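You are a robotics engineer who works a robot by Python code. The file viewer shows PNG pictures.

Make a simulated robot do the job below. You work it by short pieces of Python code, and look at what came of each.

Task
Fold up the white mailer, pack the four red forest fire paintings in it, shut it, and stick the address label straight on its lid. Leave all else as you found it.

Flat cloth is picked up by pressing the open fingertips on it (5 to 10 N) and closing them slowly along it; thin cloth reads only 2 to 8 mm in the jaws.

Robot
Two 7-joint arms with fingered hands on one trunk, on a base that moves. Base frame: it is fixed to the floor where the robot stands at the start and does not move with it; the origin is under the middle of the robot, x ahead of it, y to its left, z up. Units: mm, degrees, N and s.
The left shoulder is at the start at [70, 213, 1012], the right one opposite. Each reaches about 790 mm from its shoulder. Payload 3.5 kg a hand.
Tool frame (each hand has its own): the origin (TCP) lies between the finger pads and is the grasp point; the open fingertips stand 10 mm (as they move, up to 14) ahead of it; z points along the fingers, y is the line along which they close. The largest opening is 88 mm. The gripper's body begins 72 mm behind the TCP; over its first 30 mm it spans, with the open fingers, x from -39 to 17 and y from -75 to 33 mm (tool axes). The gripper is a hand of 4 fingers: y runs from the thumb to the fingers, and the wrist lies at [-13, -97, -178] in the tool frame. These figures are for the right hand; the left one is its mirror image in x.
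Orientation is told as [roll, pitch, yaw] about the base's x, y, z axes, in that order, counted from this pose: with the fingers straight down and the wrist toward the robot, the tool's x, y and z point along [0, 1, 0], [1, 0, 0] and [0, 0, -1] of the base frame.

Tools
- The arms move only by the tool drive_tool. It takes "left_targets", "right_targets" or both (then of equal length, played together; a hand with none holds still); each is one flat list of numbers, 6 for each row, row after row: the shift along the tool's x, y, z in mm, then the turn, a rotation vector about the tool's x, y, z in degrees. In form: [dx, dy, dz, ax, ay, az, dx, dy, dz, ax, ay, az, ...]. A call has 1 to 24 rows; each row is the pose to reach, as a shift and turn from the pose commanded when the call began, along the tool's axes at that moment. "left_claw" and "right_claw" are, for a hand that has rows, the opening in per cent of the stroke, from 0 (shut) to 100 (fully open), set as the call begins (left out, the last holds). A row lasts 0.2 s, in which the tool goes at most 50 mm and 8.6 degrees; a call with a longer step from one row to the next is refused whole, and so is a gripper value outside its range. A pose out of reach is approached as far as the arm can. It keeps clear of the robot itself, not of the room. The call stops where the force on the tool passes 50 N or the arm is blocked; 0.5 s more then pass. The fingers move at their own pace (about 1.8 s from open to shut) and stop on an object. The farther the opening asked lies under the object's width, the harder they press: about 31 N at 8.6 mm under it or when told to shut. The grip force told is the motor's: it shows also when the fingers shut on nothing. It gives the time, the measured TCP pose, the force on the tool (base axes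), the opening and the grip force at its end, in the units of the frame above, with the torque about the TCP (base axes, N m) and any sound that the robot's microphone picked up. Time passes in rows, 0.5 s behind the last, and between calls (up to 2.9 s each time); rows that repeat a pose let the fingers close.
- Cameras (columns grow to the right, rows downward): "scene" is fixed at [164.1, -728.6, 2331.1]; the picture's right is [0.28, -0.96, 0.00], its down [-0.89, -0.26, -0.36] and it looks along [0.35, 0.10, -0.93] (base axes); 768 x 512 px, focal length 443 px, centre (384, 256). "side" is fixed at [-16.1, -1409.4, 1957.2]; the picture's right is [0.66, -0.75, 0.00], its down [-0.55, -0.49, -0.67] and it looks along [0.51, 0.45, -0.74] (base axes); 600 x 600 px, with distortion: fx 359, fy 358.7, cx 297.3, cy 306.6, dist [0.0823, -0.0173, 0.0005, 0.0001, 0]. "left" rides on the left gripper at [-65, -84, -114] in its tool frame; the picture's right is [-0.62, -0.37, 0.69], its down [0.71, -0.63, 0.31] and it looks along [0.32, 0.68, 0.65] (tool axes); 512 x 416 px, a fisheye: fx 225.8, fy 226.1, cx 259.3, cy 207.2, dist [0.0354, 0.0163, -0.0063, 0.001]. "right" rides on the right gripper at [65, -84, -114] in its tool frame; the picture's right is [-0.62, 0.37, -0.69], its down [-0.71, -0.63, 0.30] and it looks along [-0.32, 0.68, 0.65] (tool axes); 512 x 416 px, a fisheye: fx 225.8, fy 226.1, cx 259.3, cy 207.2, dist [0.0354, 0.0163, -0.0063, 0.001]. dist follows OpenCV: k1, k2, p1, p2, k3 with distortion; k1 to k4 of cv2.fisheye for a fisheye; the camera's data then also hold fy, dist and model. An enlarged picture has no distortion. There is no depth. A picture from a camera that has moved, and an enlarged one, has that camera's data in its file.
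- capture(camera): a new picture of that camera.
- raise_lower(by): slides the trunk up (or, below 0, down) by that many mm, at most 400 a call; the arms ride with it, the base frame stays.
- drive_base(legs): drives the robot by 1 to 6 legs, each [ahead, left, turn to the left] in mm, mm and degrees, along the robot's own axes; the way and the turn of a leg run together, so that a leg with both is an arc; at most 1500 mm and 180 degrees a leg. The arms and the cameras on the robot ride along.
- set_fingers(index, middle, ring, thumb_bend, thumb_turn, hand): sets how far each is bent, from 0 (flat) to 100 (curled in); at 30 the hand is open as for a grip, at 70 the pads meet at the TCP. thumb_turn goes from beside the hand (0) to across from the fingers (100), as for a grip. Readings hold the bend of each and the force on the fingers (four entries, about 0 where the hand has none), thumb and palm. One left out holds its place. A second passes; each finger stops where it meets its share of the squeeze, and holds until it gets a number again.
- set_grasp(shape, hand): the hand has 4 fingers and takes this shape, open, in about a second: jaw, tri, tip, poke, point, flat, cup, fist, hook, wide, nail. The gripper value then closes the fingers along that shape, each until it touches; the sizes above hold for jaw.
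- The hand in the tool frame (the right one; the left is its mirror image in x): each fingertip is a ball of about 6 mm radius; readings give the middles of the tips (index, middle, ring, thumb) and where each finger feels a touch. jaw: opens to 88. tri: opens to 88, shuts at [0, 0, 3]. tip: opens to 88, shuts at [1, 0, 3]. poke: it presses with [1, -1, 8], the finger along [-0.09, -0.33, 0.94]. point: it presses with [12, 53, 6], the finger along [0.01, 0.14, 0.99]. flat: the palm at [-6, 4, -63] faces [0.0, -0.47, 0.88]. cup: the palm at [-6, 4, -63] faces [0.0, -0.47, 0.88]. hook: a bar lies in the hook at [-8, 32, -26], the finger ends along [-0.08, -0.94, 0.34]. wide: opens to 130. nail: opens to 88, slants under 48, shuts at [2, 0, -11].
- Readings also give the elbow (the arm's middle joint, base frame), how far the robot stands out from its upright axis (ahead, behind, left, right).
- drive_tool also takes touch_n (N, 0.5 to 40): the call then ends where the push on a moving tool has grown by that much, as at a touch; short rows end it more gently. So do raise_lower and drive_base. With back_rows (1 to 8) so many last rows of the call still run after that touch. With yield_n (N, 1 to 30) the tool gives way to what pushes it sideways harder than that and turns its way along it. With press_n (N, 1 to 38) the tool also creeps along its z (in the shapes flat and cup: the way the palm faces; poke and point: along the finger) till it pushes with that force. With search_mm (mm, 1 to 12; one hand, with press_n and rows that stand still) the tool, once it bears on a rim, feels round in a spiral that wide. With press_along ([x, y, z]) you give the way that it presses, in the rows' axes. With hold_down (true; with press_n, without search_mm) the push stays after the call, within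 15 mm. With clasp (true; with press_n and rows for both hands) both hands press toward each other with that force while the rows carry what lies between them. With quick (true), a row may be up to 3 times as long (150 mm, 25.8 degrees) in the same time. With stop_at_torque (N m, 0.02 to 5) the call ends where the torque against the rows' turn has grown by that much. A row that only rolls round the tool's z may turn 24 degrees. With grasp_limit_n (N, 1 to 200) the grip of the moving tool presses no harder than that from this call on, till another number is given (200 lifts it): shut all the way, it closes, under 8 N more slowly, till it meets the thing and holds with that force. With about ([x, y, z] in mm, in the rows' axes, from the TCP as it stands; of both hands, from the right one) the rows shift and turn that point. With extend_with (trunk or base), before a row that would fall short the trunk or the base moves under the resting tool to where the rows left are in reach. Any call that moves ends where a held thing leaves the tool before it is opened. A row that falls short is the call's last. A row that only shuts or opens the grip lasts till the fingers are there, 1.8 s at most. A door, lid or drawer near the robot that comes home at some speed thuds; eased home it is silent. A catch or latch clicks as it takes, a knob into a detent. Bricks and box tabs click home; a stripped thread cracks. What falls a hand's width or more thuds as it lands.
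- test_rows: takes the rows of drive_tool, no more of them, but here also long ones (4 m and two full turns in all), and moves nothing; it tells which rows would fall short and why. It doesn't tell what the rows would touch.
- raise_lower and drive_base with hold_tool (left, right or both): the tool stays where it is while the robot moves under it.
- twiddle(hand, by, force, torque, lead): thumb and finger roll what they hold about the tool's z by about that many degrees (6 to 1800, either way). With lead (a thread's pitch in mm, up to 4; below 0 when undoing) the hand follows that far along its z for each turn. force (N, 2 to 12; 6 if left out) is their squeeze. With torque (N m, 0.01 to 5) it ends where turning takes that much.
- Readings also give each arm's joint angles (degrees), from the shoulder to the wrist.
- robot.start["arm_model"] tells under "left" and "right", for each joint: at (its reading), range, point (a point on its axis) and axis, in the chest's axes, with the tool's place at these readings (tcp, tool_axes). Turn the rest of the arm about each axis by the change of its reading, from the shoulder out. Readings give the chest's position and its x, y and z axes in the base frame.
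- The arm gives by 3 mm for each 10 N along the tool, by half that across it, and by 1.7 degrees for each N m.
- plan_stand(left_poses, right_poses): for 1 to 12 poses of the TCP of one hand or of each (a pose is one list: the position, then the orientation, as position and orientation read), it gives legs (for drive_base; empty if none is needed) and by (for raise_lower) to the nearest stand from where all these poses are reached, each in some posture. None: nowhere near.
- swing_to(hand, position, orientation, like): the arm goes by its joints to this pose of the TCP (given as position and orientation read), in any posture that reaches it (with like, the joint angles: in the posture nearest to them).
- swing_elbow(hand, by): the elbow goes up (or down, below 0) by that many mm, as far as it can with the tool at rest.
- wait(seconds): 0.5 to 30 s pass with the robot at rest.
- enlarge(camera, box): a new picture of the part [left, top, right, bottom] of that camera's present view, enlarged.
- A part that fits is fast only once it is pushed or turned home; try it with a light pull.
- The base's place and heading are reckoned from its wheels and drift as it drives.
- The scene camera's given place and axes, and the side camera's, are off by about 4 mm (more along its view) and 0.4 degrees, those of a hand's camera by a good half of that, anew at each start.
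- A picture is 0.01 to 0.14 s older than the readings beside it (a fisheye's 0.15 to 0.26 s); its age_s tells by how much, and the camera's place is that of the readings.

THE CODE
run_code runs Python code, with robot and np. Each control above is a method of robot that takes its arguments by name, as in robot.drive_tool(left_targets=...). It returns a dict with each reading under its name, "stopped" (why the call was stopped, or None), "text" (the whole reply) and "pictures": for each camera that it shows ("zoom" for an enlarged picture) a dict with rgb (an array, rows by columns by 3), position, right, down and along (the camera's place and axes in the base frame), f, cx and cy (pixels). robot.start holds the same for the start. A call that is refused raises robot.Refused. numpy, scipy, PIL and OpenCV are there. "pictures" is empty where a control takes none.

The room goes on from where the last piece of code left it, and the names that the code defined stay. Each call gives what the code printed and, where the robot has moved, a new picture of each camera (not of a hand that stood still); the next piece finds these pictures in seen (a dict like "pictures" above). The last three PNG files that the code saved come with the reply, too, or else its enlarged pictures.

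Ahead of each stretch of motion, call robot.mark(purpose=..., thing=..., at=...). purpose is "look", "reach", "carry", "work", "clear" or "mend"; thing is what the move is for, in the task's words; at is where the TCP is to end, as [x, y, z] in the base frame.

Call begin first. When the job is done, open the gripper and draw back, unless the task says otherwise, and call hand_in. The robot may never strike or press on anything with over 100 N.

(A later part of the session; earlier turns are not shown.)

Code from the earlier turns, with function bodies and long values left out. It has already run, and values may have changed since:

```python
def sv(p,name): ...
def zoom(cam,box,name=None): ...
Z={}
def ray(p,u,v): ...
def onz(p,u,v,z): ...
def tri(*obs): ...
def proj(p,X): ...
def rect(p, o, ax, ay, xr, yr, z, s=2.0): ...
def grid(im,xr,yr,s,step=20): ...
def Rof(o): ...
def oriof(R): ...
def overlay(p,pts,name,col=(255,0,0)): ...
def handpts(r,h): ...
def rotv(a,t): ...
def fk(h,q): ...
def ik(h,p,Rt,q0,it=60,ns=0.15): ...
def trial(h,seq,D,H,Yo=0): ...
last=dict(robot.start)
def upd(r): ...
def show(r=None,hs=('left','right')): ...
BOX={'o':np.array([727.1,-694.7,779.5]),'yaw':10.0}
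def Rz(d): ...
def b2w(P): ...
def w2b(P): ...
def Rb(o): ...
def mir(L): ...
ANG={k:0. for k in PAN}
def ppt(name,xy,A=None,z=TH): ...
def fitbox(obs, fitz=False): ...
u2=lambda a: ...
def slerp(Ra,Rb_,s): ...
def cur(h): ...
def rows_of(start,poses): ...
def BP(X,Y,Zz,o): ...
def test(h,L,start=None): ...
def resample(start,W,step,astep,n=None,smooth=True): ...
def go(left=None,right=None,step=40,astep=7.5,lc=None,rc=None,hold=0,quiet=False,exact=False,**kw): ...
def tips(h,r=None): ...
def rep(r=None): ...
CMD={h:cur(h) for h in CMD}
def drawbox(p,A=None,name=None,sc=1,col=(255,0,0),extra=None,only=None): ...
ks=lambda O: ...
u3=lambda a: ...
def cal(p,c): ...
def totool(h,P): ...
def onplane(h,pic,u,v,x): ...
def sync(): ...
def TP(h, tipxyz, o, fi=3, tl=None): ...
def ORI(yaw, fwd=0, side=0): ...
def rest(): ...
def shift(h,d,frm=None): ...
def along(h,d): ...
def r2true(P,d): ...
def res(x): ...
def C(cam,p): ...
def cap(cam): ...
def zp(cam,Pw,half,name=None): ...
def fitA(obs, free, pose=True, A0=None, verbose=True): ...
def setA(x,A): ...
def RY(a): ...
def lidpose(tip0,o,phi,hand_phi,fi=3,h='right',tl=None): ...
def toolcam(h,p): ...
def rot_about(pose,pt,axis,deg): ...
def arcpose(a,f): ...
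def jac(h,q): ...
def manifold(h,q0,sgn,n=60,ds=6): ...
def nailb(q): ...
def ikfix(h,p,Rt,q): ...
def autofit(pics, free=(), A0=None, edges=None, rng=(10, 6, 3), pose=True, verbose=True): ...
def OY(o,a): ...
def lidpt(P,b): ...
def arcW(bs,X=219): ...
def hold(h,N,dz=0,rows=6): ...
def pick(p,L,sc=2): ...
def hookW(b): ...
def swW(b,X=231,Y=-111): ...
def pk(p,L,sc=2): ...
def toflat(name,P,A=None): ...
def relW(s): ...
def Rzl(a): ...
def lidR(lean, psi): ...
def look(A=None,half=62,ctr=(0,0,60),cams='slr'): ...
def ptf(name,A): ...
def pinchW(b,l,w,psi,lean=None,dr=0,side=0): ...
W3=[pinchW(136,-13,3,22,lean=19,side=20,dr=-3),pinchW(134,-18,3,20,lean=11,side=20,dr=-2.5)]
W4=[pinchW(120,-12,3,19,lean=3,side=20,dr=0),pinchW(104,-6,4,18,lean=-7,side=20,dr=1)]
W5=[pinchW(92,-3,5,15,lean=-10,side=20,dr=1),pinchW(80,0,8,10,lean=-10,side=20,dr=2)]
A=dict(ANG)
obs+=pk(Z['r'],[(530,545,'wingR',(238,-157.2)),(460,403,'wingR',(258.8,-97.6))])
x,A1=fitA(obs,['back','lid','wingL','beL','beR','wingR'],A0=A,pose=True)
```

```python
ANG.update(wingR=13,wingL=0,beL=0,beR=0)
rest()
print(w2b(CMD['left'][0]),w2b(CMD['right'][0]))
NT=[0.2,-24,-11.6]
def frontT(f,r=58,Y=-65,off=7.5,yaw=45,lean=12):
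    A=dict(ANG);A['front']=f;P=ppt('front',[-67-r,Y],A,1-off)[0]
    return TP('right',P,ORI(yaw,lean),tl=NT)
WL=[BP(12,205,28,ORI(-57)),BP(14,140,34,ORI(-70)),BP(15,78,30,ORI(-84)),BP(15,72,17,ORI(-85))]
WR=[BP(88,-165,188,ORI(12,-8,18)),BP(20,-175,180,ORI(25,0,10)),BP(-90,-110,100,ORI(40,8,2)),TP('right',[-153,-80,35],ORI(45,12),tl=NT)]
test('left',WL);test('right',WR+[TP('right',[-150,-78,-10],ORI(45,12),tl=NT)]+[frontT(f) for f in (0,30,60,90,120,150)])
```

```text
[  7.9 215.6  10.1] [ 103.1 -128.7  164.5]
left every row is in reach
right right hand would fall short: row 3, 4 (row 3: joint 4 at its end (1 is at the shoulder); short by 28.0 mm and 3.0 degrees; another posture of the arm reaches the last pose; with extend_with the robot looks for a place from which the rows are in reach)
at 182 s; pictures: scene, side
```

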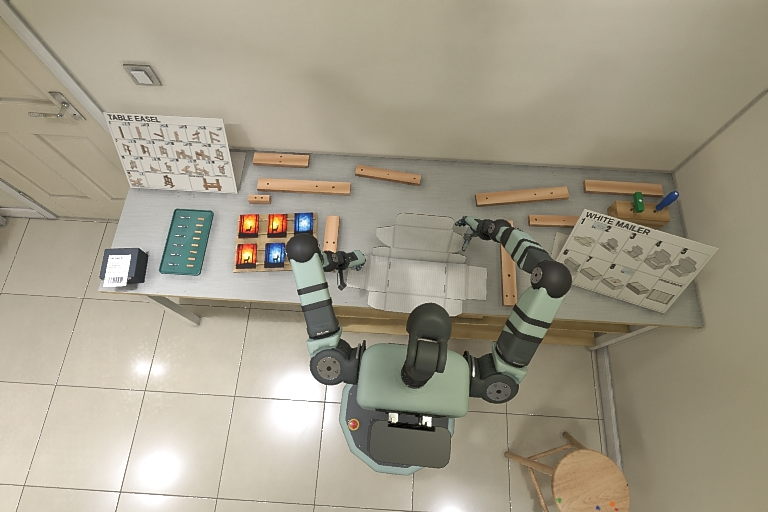

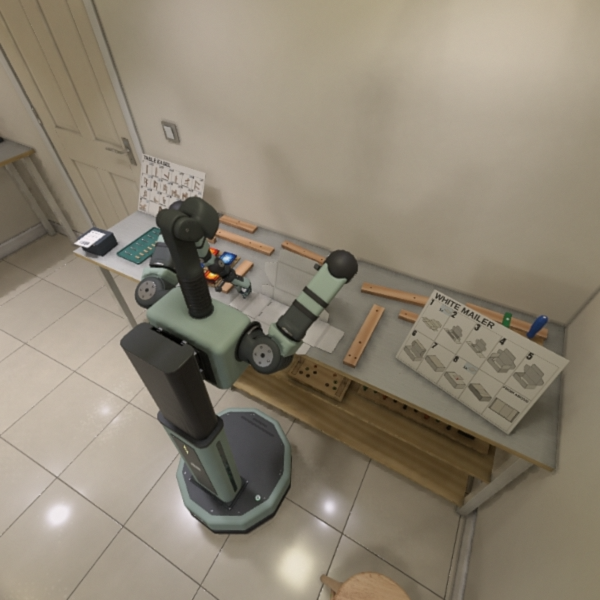

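```python
robot.mark(purpose='clear',thing='right lid wing of the mailer',at=(CMD['right'][0]+[0,0,50]).tolist())
r=upd(robot.raise_lower(by=50));rep(r);rest()
print(w2b(CMD['left'][0]),w2b(CMD['right'][0]),w2b(last['chest position']))
WL=[BP(14,140,48,ORI(-70)),BP(15,78,32,ORI(-84)),BP(15,72,18,ORI(-85))]
WR=[BP(20,-160,190,ORI(25,0,10)),BP(-85,-110,100,ORI(45,5,2)),TP('right',[-153,-80,35],ORI(48,10),tl=NT)]
test('left',WL);test('right',WR+[TP('right',[-150,-78,-10],ORI(45,12),tl=NT)]+[frontT(f) for f in (0,30,60,90,120,150)])
```

```text
t 183.7 stopped: None []
  left [  5.5 218.8  49.3] [ -0.2   0.7 -51.8] F [-0.6 -1.  -0.2] w 0.0 ff [0.0, 0.1, 0.0, 0.0, 0.0, 0.0] q [118  19  -9 111 -34   5 -73] dcmd [-2.4  3.1 39.2]
  right [ 104.4 -128.   212. ] [21.4  9.8 11.8] F [ 0.6 -0.4 -0.2] w 81.1 ff [0.0, 0.1, 0.0, 0.0, 0.1, 0.1] q [137  18  13 100  -4 -16  -8] dcmd [ 1.3  0.7 47.5]
[  6.4 220.6  49.3] [ 104.3 -127.3  213.7] [-439.2    7.1  399. ]
left every row is in reach
right every row is in reach
at 184 s; pictures: scene, right, left, side
```

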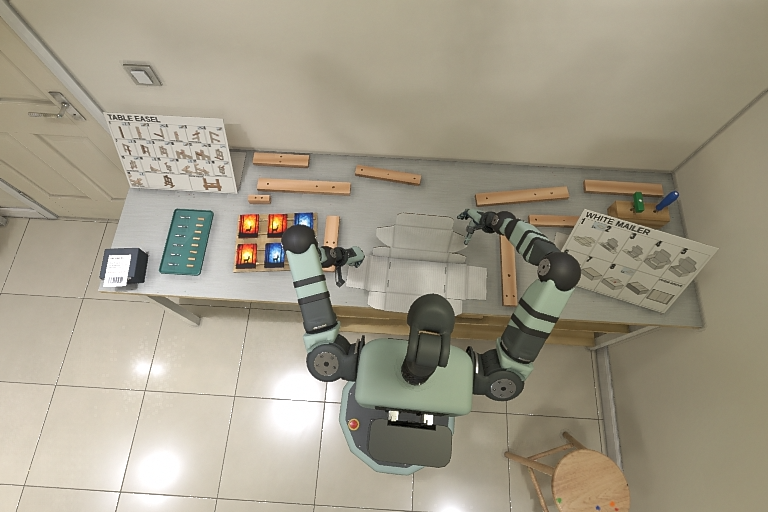

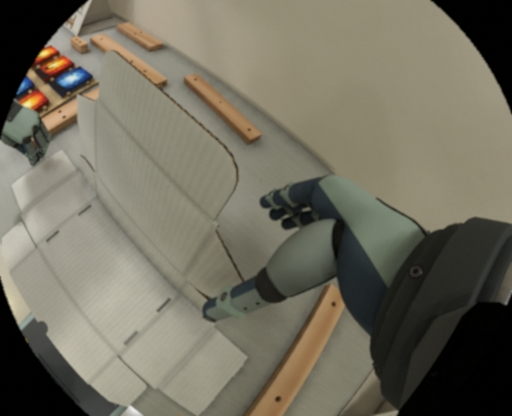

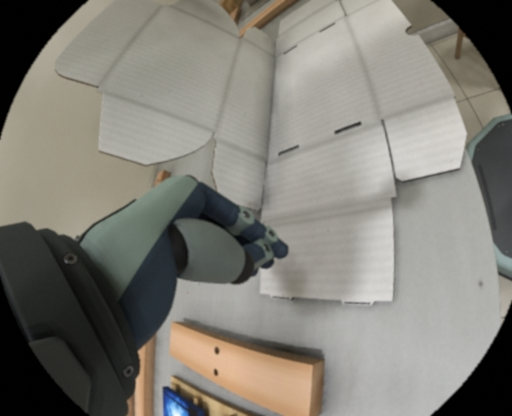

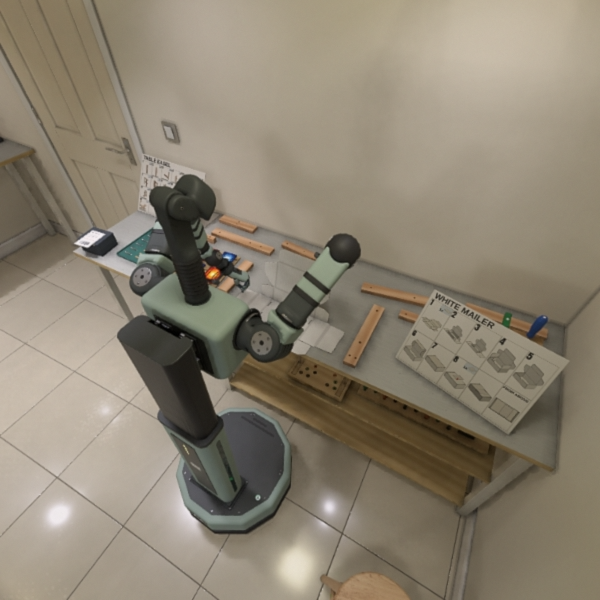

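```python
WR=[BP(25,-160,205,ORI(25,0,10)),BP(-85,-110,105,ORI(45,5,2)),TP('right',[-153,-80,35],ORI(48,10),tl=NT)]
robot.mark(purpose='reach',thing='front wall of the mailer',at=WR[-1][0].tolist())
r=upd(robot.set_grasp(shape='nail',hand='right'))
r=go(left=WL,right=WR,step=30,rc=40)
robot.mark(purpose='work',thing='bottom of the mailer (hold it down)',at=b2w([15,72,10]).tolist())
r=hold('left',25,dz=-6)
r=upd(robot.set_fingers(index=93,hand='right'))
rest();print(tips('right'),last['right_fingertips']);print(tips('left'))
look(None,55,(-20,0,30))
```

```text
t 188.7 stopped: None ["left joints allow a turn about the tool's z of: [140.0, -170.0]", "right joints allow a turn about the tool's z of: [20.0, -140.0]"]
  left [12.9 69.6 18.2] [ -0.2   0.  -84.7] F [-0.4 -0.   0.3] w 0.0 ff [0.1, 0.0, 0.0, 0.0, 0.0, 0.0] q [107   1   3  93 -34  -9 -78] dcmd [-2.1 -2.4  0.2]
  right [-135.6  -63.7   28.1] [ 0.1 -9.7 48. ] F [-0.4 -0.2 -0.1] w 35.5 ff [0.0, 0.0, 0.0, 0.1, 0.1, 0.0] q [  90   31   16  137  -45   46 -113] dcmd [ 0.1 -2.6  0.4]
t 190.1 stopped: None ["left joints allow a turn about the tool's z of: [140.0, -170.0]"]
  left [13.8 65.7 10.3] [ -0.   -0.4 -85.2] F [-3.9 -0.  25.2] w 0.0 ff [27.3, 23.4, 0.1, 0.0, 0.1, 0.0] q [105   1   3  90 -34  -9 -78] dcmd [0. 0. 0.]
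  right [-139.   -62.7   28.8] [ 0.2 -9.7 48. ] F [-0.7  0.1  0.3] w 35.5 ff [0.0, 0.1, 0.1, 0.0, 0.0, 0.1] q [  90   30   17  137  -45   46 -113] dcmd [-3.3 -1.6  1.1]
[[-151.7  -72.1   64.1]
 [-137.8  -73.4   67.8]
 [-130.2  -85.1   74.3]
 [-154.8  -78.8   36.2]] [[3.3, -11.8, -36.8], [-7.9, -3.0, -39.0], [-21.4, -5.5, -46.1], [1.0, -23.5, -10.5]]
[[ 8.3 70.1  8.7]
 [21.8 68.3  9.2]
 [36.4 64.6  9.3]
 [14.6 60.4 11.4]]
at 192 s; pictures: scene, right, left, side, s.png, l.png, r.png
```

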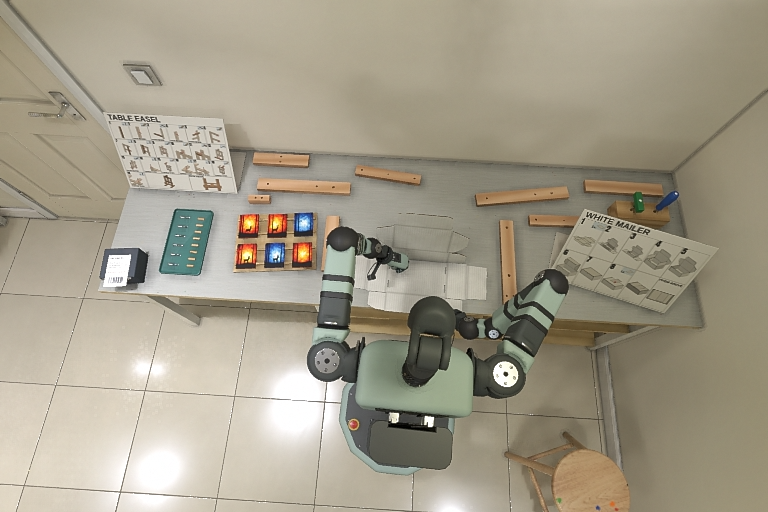

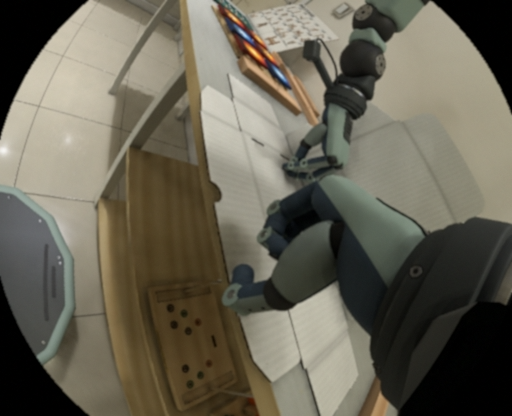

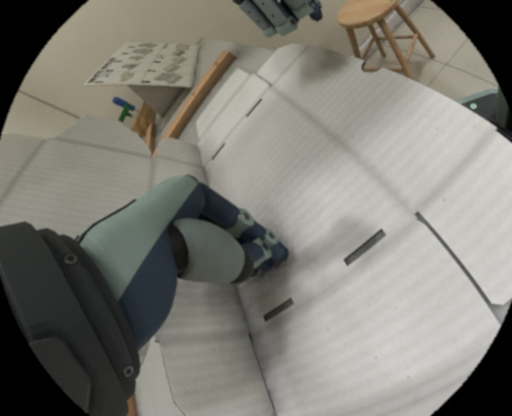

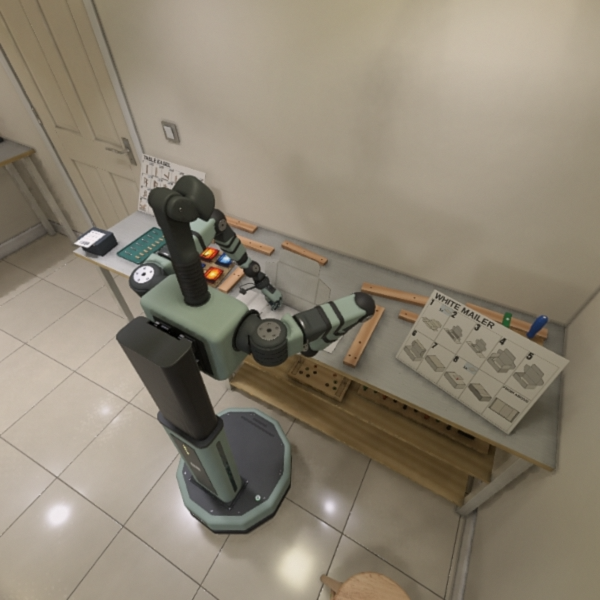

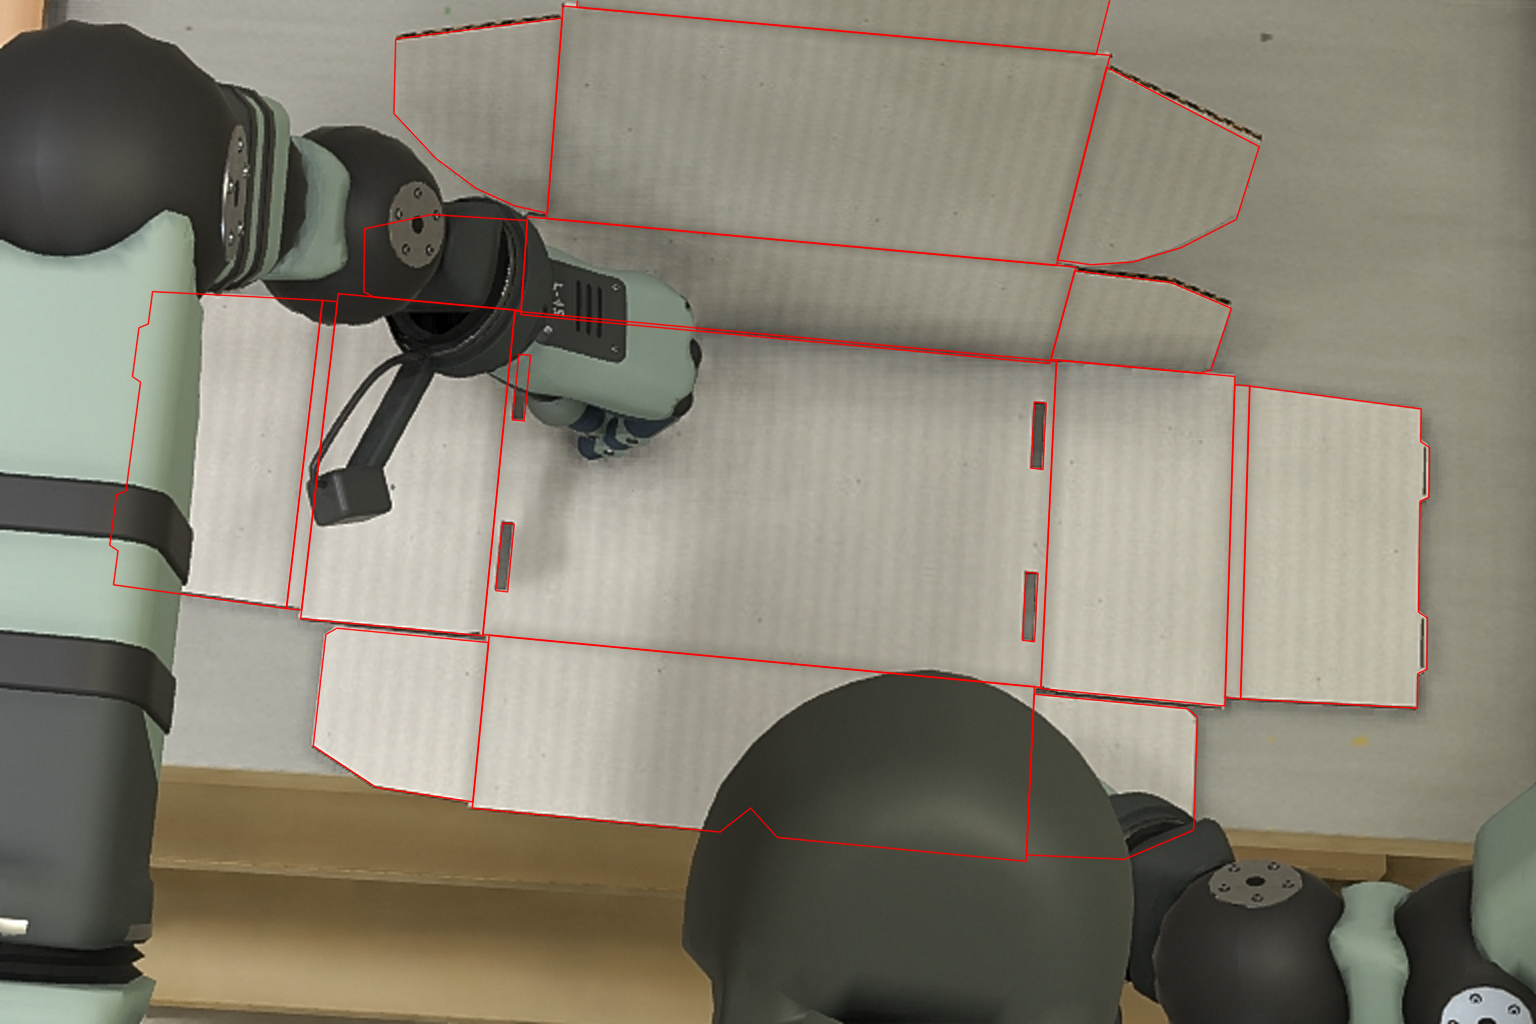

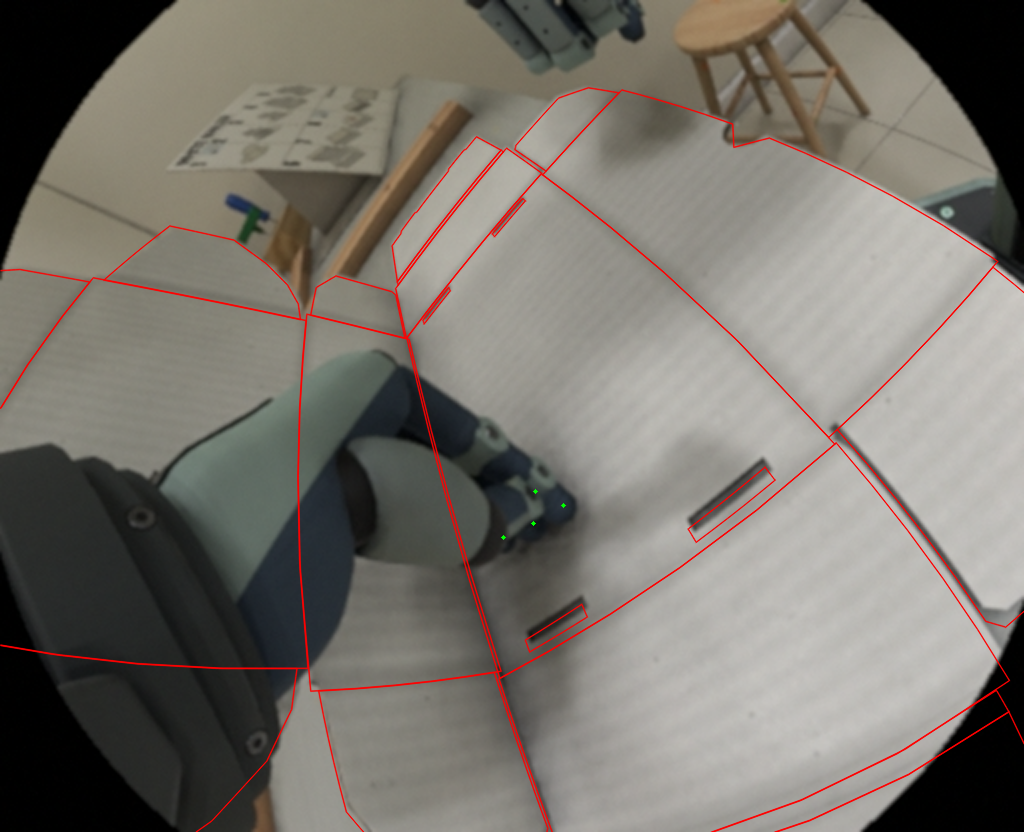

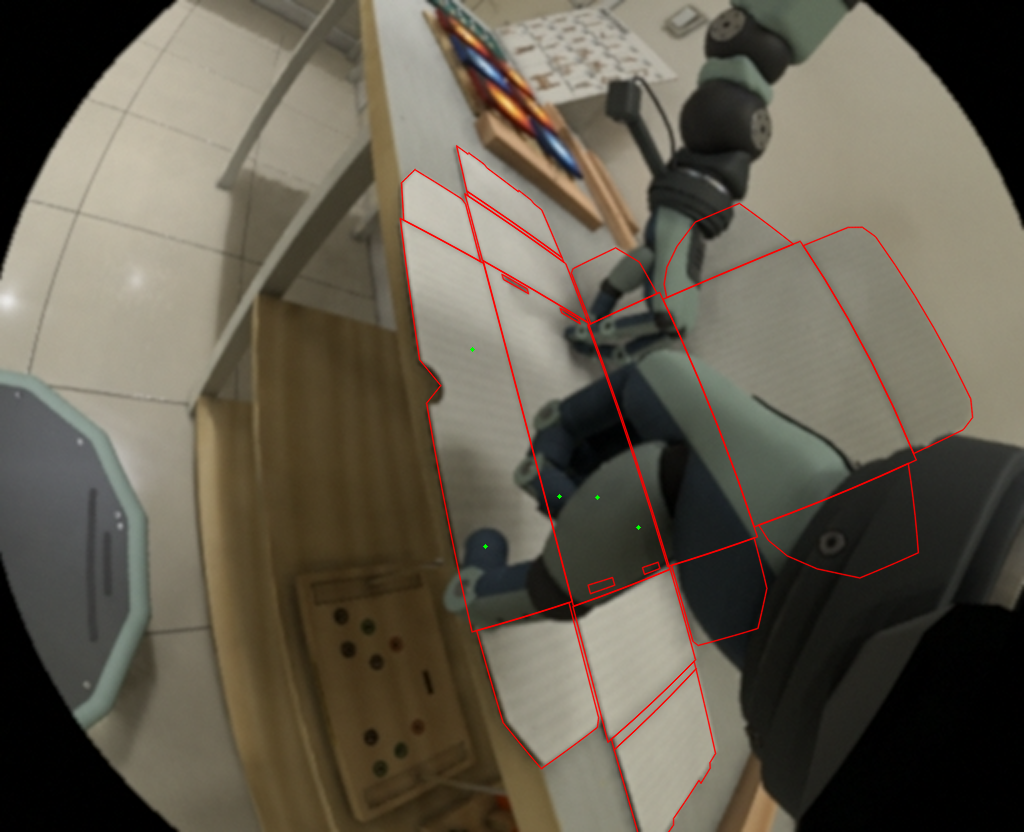

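```python
NT=[0.6,-23.7,-11]
W=[TP('right',[-150,-80,-2],ORI(45,16),tl=NT),TP('right',[-142,-73,-9.5],ORI(45,18),tl=NT),TP('right',[-131,-65,-9],ORI(45,18),tl=NT)]
W2=[frontT(8,r=63.5,lean=18),frontT(20,r=62,lean=17),frontT(35,r=59,lean=14),frontT(45,r=58,lean=12)]
test('right',W+W2)
robot.mark(purpose='reach',thing='front wall of the mailer',at=W[-1][0].tolist())
r=go(right=W,step=12)
print(tips('right')[3])
robot.mark(purpose='work',thing='front wall of the mailer',at=W2[-1][0].tolist())
r=go(right=W2,step=9,touch_n=12)
print(tips('right')[3])
A=dict(ANG);A.update(front=45);look(A,55,(-20,0,30))
```

```text
right every row is in reach
t 193.8 stopped: None ["right joints allow a turn about the tool's z of: [30.0, -140.0]"]
  left [13.9 65.5 10.3] [  0.1  -0.4 -85.2] F [-2.  -0.6 24.5] w 0.0 ff [25.7, 22.9, 0.1, 0.0, 0.0, 0.1] q [105   1   3  90 -34  -9 -78] dcmd [ 0.5 -0.3  0.7]
  right [-111.6  -49.1  -12. ] [ -0.1 -18.3  44.9] F [-1.7 -0.7 -1.1] w 14.3 ff [0.1, 0.1, 0.0, 0.0, 2.0, 0.0] q [  75   30   22  123  -58   40 -122] dcmd [ 0.6 -2.1  0.2]
[-131.1  -66.9   -9.7]
t 196.0 stopped: None ["right joints allow a turn about the tool's z of: [80.0, -140.0]"]
  left [14.5 65.4 10.3] [  0.2  -0.4 -85.2] F [-1.1 -1.5 23.5] w 0.0 ff [26.6, 0.1, 0.0, 0.0, 0.0, 0.0] q [105   1   4  90 -34  -9 -78] dcmd [ 1.1 -0.3  0.7]
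  right [-94.8 -50.5  28.6] [ -0.2 -12.6  45.1] F [-3.4 -2.4 -3.8] w 15.7 ff [0.0, 0.0, 0.0, 0.0, 5.3, 0.0] q [  92   28   21  131  -39   46 -102] dcmd [ 0.1 -3.1 -2.2]
[-115.9  -69.2   32.3]
at 196 s; pictures: scene, right, side, s.png, l.png, r.png
```

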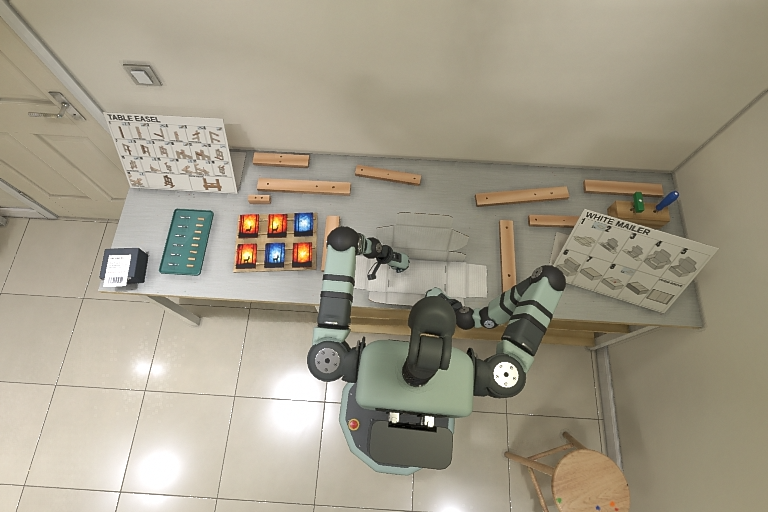

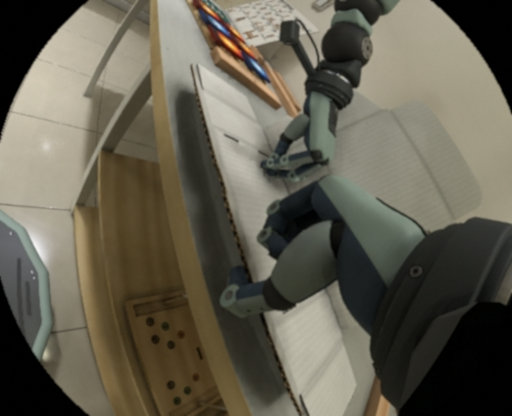

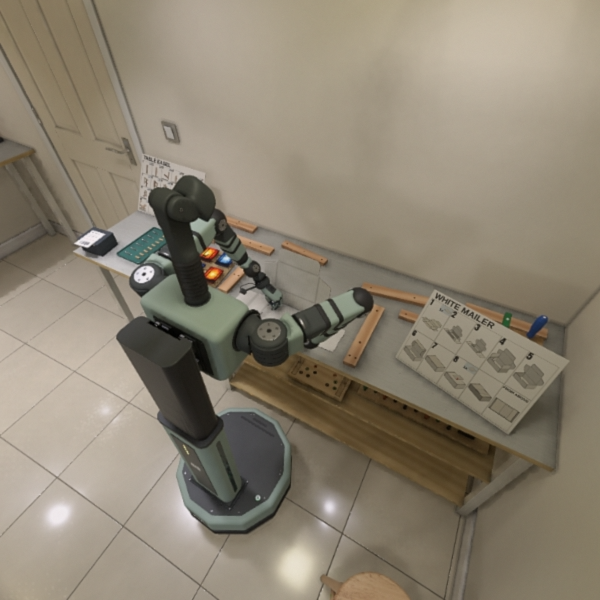

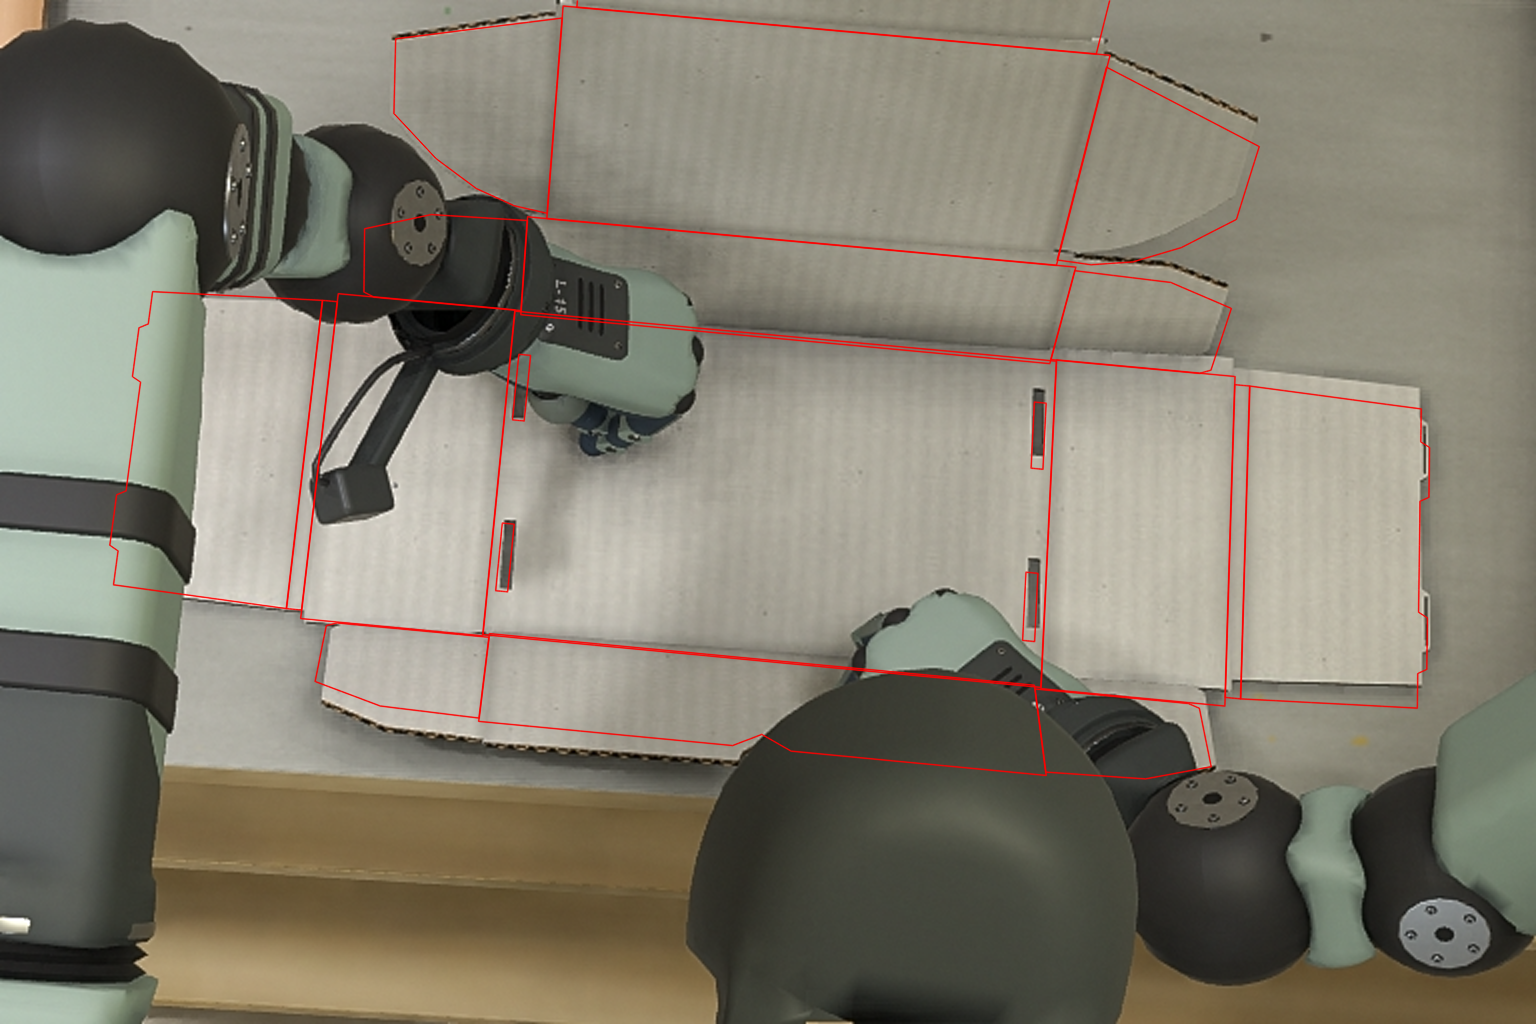

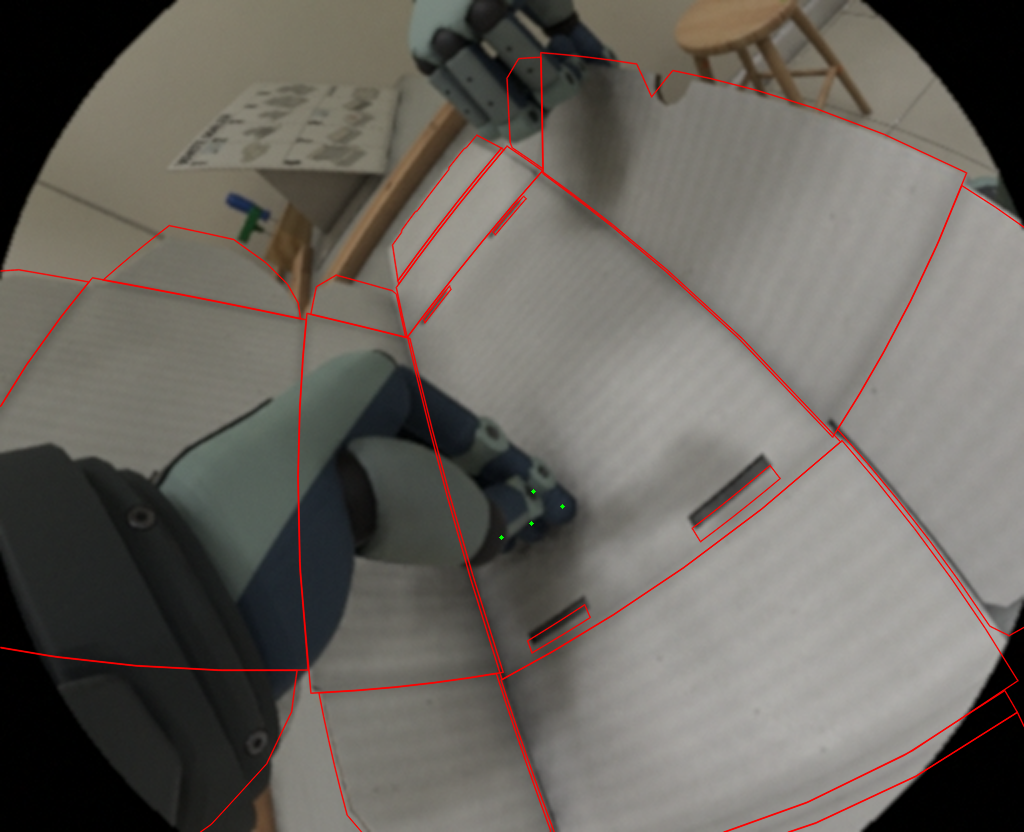

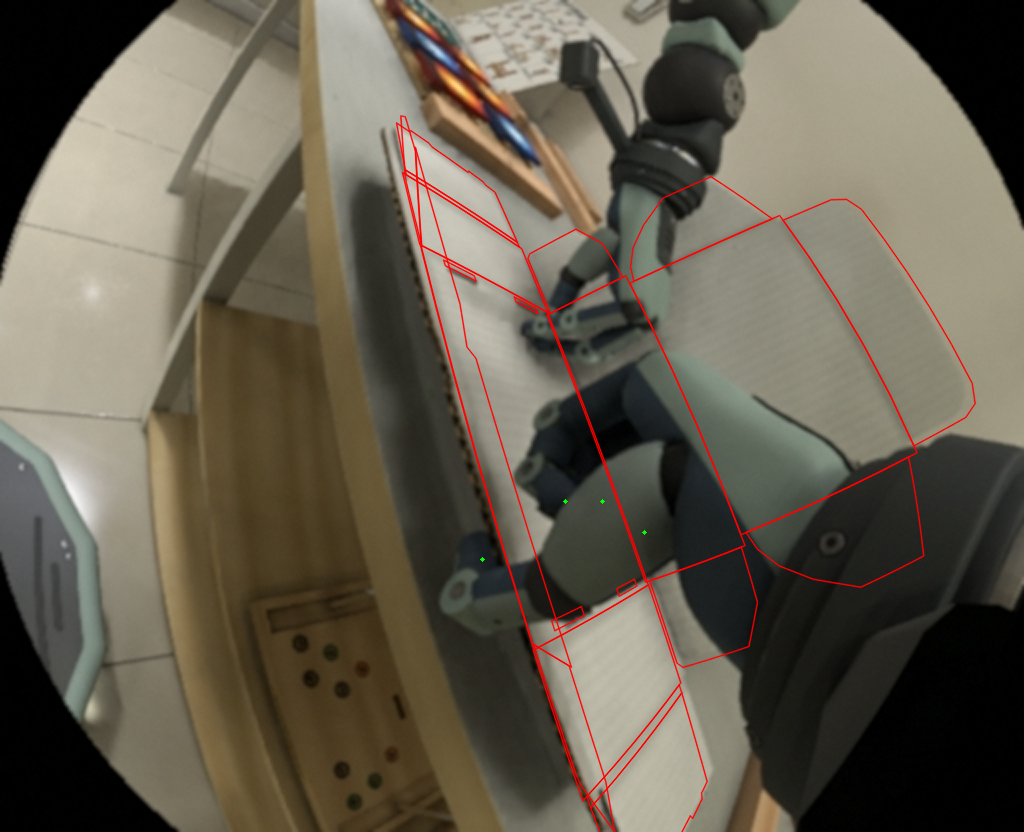

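```python
obs=pk(Z['s'],[(509,554,'bottom',(-35.2,102)),(1038,422,'bottom',(35.2,-102)),(1033,593,'bottom',(-35.2,-102)),(1419,388,'inR',(61.1,-251.4)),(1419,685,'inR',(-61.1,-251.4)),(304,611,'outL',(-67.5,177.9)),(322,703,'feL',(-117.3,167.6)),(483,742,'front',(-135.5,105)),(394,37,'wingL',(238,157.2)),(1257,121,'wingR',(238,-157.2)),(1228,286,'beR',(117.3,-167.6))])
x,A1=fitA(obs,['front','wingR'],A0=A,pose=True);setA(x,A1)
W2=[frontT(58,r=60,lean=12),frontT(75,r=60,lean=12),frontT(90,r=59,lean=12),frontT(105,r=59,lean=10),frontT(120,r=59,lean=8,yaw=48),frontT(135,r=59,lean=6,yaw=52,off=6),frontT(149,r=59,lean=4,yaw=55,off=5)]
test('right',W2)
for w in W2[-2:]: print(w2b(w[0]))
robot.mark(purpose='work',thing='front wall of the mailer',at=W2[-1][0].tolist())
r=go(right=W2,step=10)
print(tips('right')[3])
A=dict(ANG);A.update(front=147);look(A,55,(-20,0,30))
```

```text
pose [ 703.3 -727.7   11.2] angles {'front': 34.5, 'wingR': 9.8} 
res [-0.6 -0.8  0.2 -0.5  0.2 -0.5  0.  -0.3  0.8  0.3  0.3  2.2 -0.7 -1.2  0.3  0.8 -1.  -0.6 -0.  -0.   0.3  1.7]
right every row is in reach
[-13.9 -45.9  38.5]
[ -4.6 -45.3  26.3]
t 198.9 stopped: None ["right joints allow a turn about the tool's z of: [180.0, -140.0]"]
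  left [12.2 65.4  9.9] [  0.4  -0.3 -86.3] F [ 3.7 -2.3 22.9] w 0.0 ff [26.0, 0.1, 1.3, 0.1, 0.0, 0.0] q [104   1   4  89 -34  -9 -78] dcmd [ 1.6 -0.6  0.3]
  right [ -8.1 -46.6  31.9] [ 0.1 -4.2 54.9] F [-9.1 -3.4 14.7] w 13.6 ff [0.1, 0.1, 0.1, 0.0, 17.4, 0.0] q [107  18  23 110 -12  18 -72] dcmd [-3.5 -1.2  5.6]
[-27.1 -64.7  42.4]
at 199 s; pictures: scene, right, side, s.png, l.png, r.png
```

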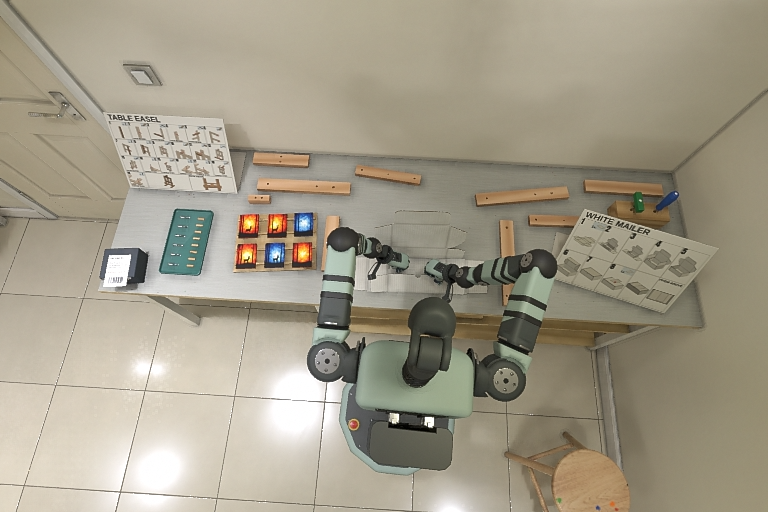

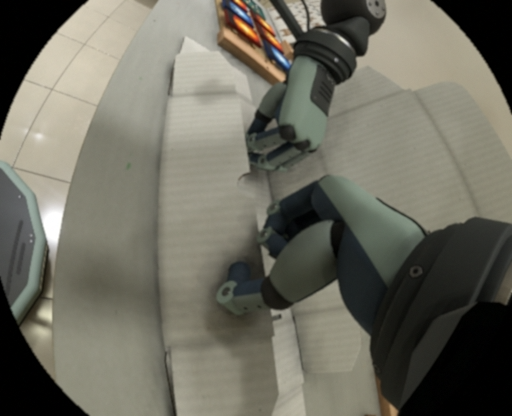

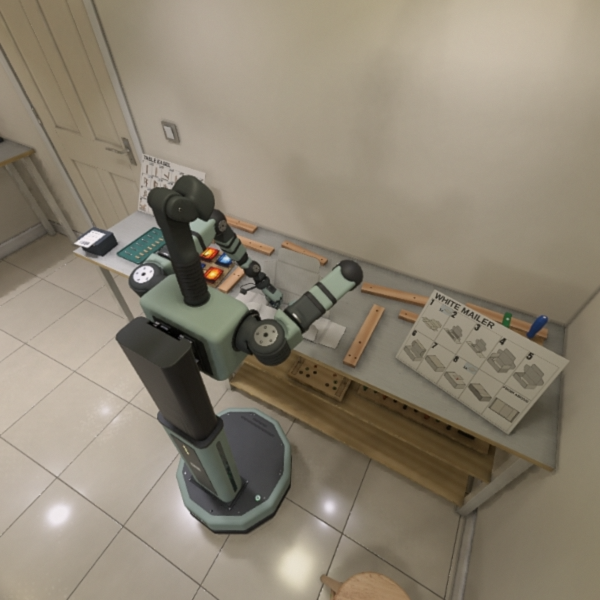

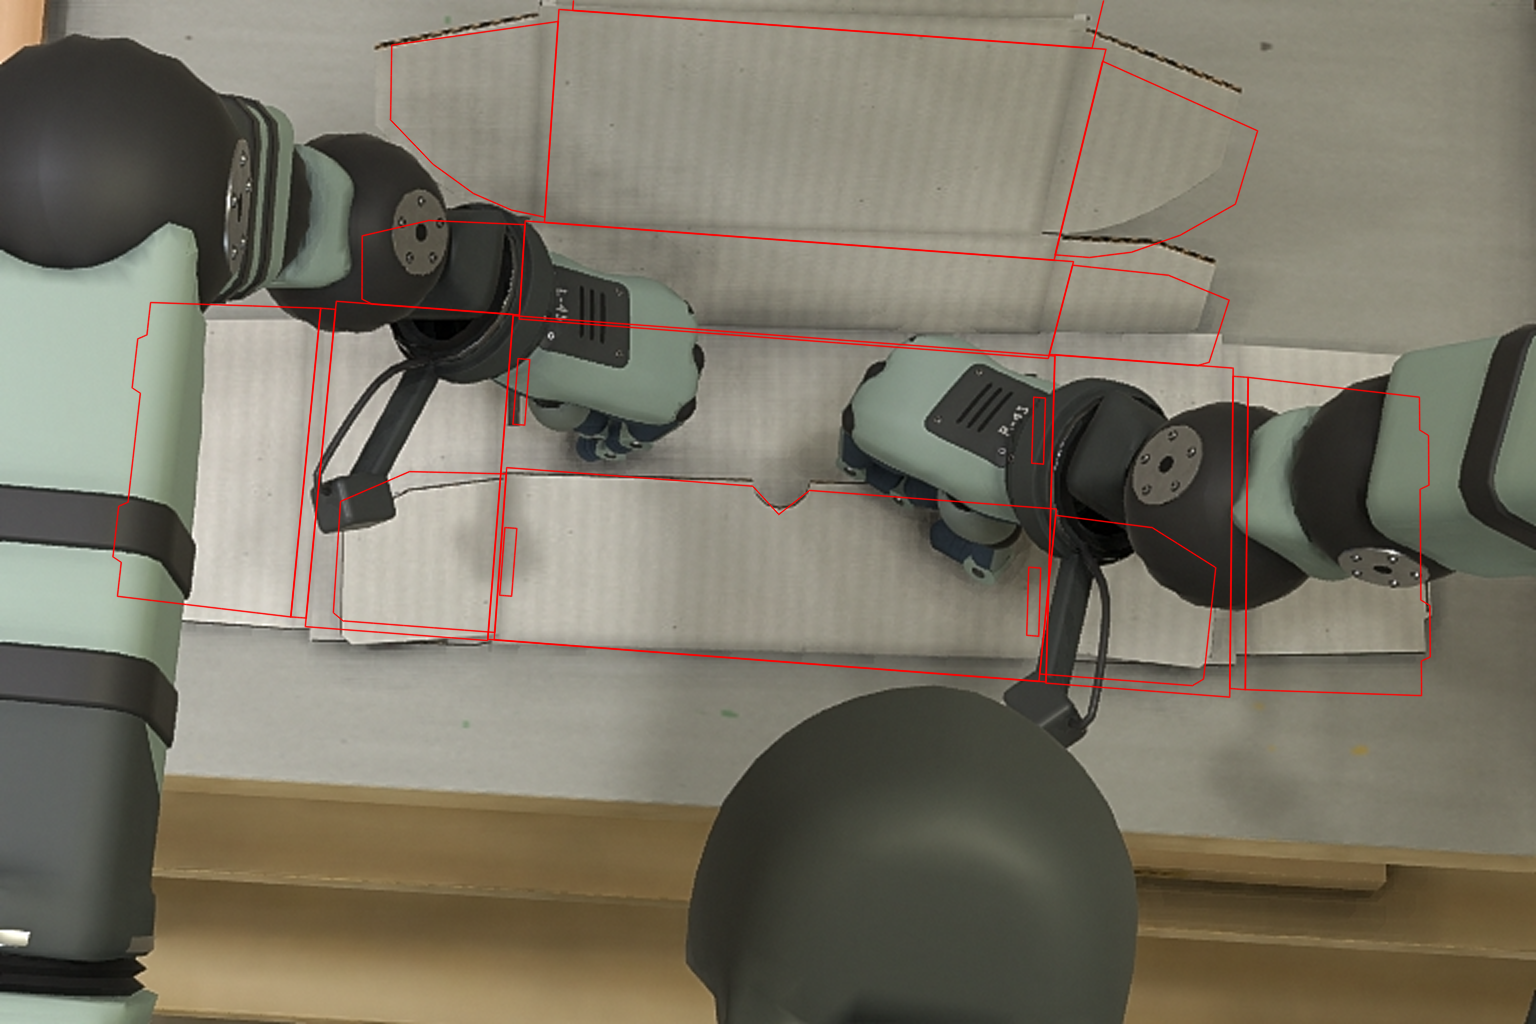

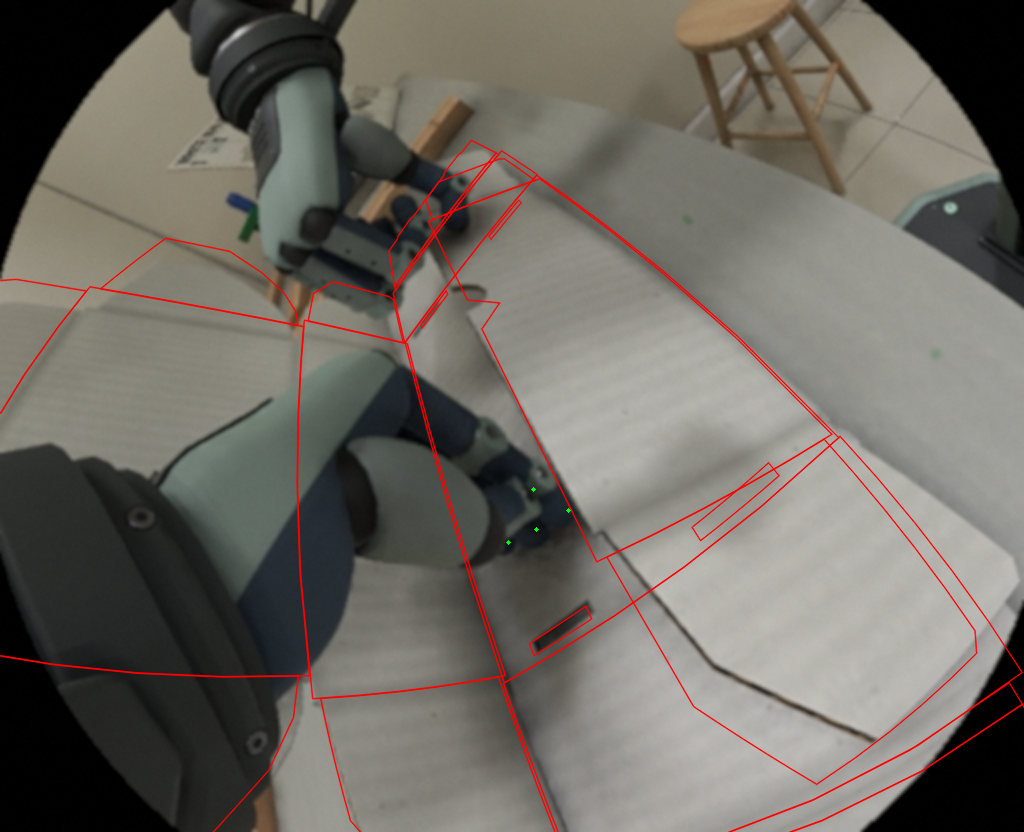

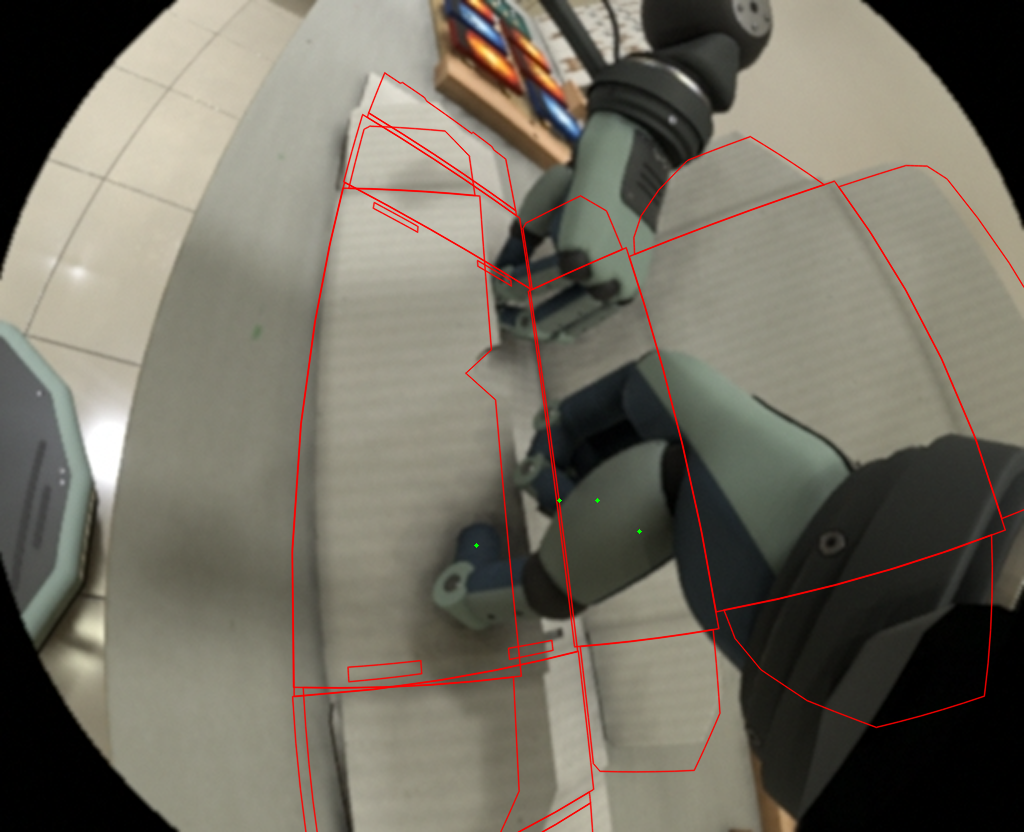

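```python
obs=pk(Z['s'],[(1425,652,'inR',(-61.1,-251.4)),(1235,664,'outR',(-67.5,-177.9)),(1221,335,'outR',(67.5,-177.9)),(310,640,'outL',(-67.5,177.9)),(500,473,'front',(-135.5,105)),(376,47,'wingL',(238,157.2)),(1241,91,'wingR',(238,-157.2)),(1215,262,'beR',(117.3,-167.6)),(1060,237,'beR',(133.1,-105)),(780,484,'front',(-135.5,0))])
obs+=pk(Z['l'],[(597,535,'front',(-135.5,105)),(714,665,'feL',(-131.1,142)),(876,740,'feL',(-117.3,167.6))])
x,A1=fitA(obs,['front','wingR','feL'],A0=A,pose=True);setA(x,A1)
print(toflat('front',tips('right')[3]))
W2=[frontT(132,r=54,lean=6,yaw=55,Y=-66),frontT(115,r=56,lean=8,yaw=56,Y=-66),frontT(98,r=58,lean=10,yaw=58,Y=-66),frontT(80,r=60,lean=12,yaw=60,Y=-68),frontT(70,r=64,lean=14,yaw=64,Y=-76,off=9)]
test('right',W2)
robot.mark(purpose='clear',thing='front wall of the mailer',at=W2[-1][0].tolist())
r=go(right=W2,step=14)
A=dict(ANG);A.update(front=84,feL=-3,feR=-3);look(A,55,(-20,0,30))
```

```text
pose [ 708.  -726.    14.1] angles {'front': 140.8, 'wingR': 7.2, 'feL': -21.4} 
res [ 0.4 -0.3  0.3 -0.8  0.3 -0.3  0.5 -1.4  2.1  0.1 -0.5  1.5  0.4  0.   0.5  1.9 -0.1  0.9  0.6 -1.2 -0.3  2.7  0.8  1.2  4.5  0.5]
[[-117.8  -63.8  -11. ]]
right every row is in reach
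t 200.8 stopped: None ["right joints allow a turn about the tool's z of: [50.0, -120.0]"]
  left [10.5 63.8  9.8] [  0.3  -0.4 -89.4] F [ 0.8 -3.4 25. ] w 0.0 ff [26.6, 0.1, 2.7, 0.0, 0.0, 0.0] q [105   1   4  90 -34  -9 -78] dcmd [ 1.6 -1.1  0.2]
  right [-84.9 -55.3  51.7] [ -0.1 -14.4  64. ] F [-0.7  0.5  0.4] w 13.7 ff [0.1, 0.0, 0.0, 0.1, 0.0, 0.0] q [ 106   30   15  123  -30   14 -101] dcmd [ 0.7 -2.1 -1.4]
at 201 s; pictures: scene, right, side, s.png, l.png, r.png
```

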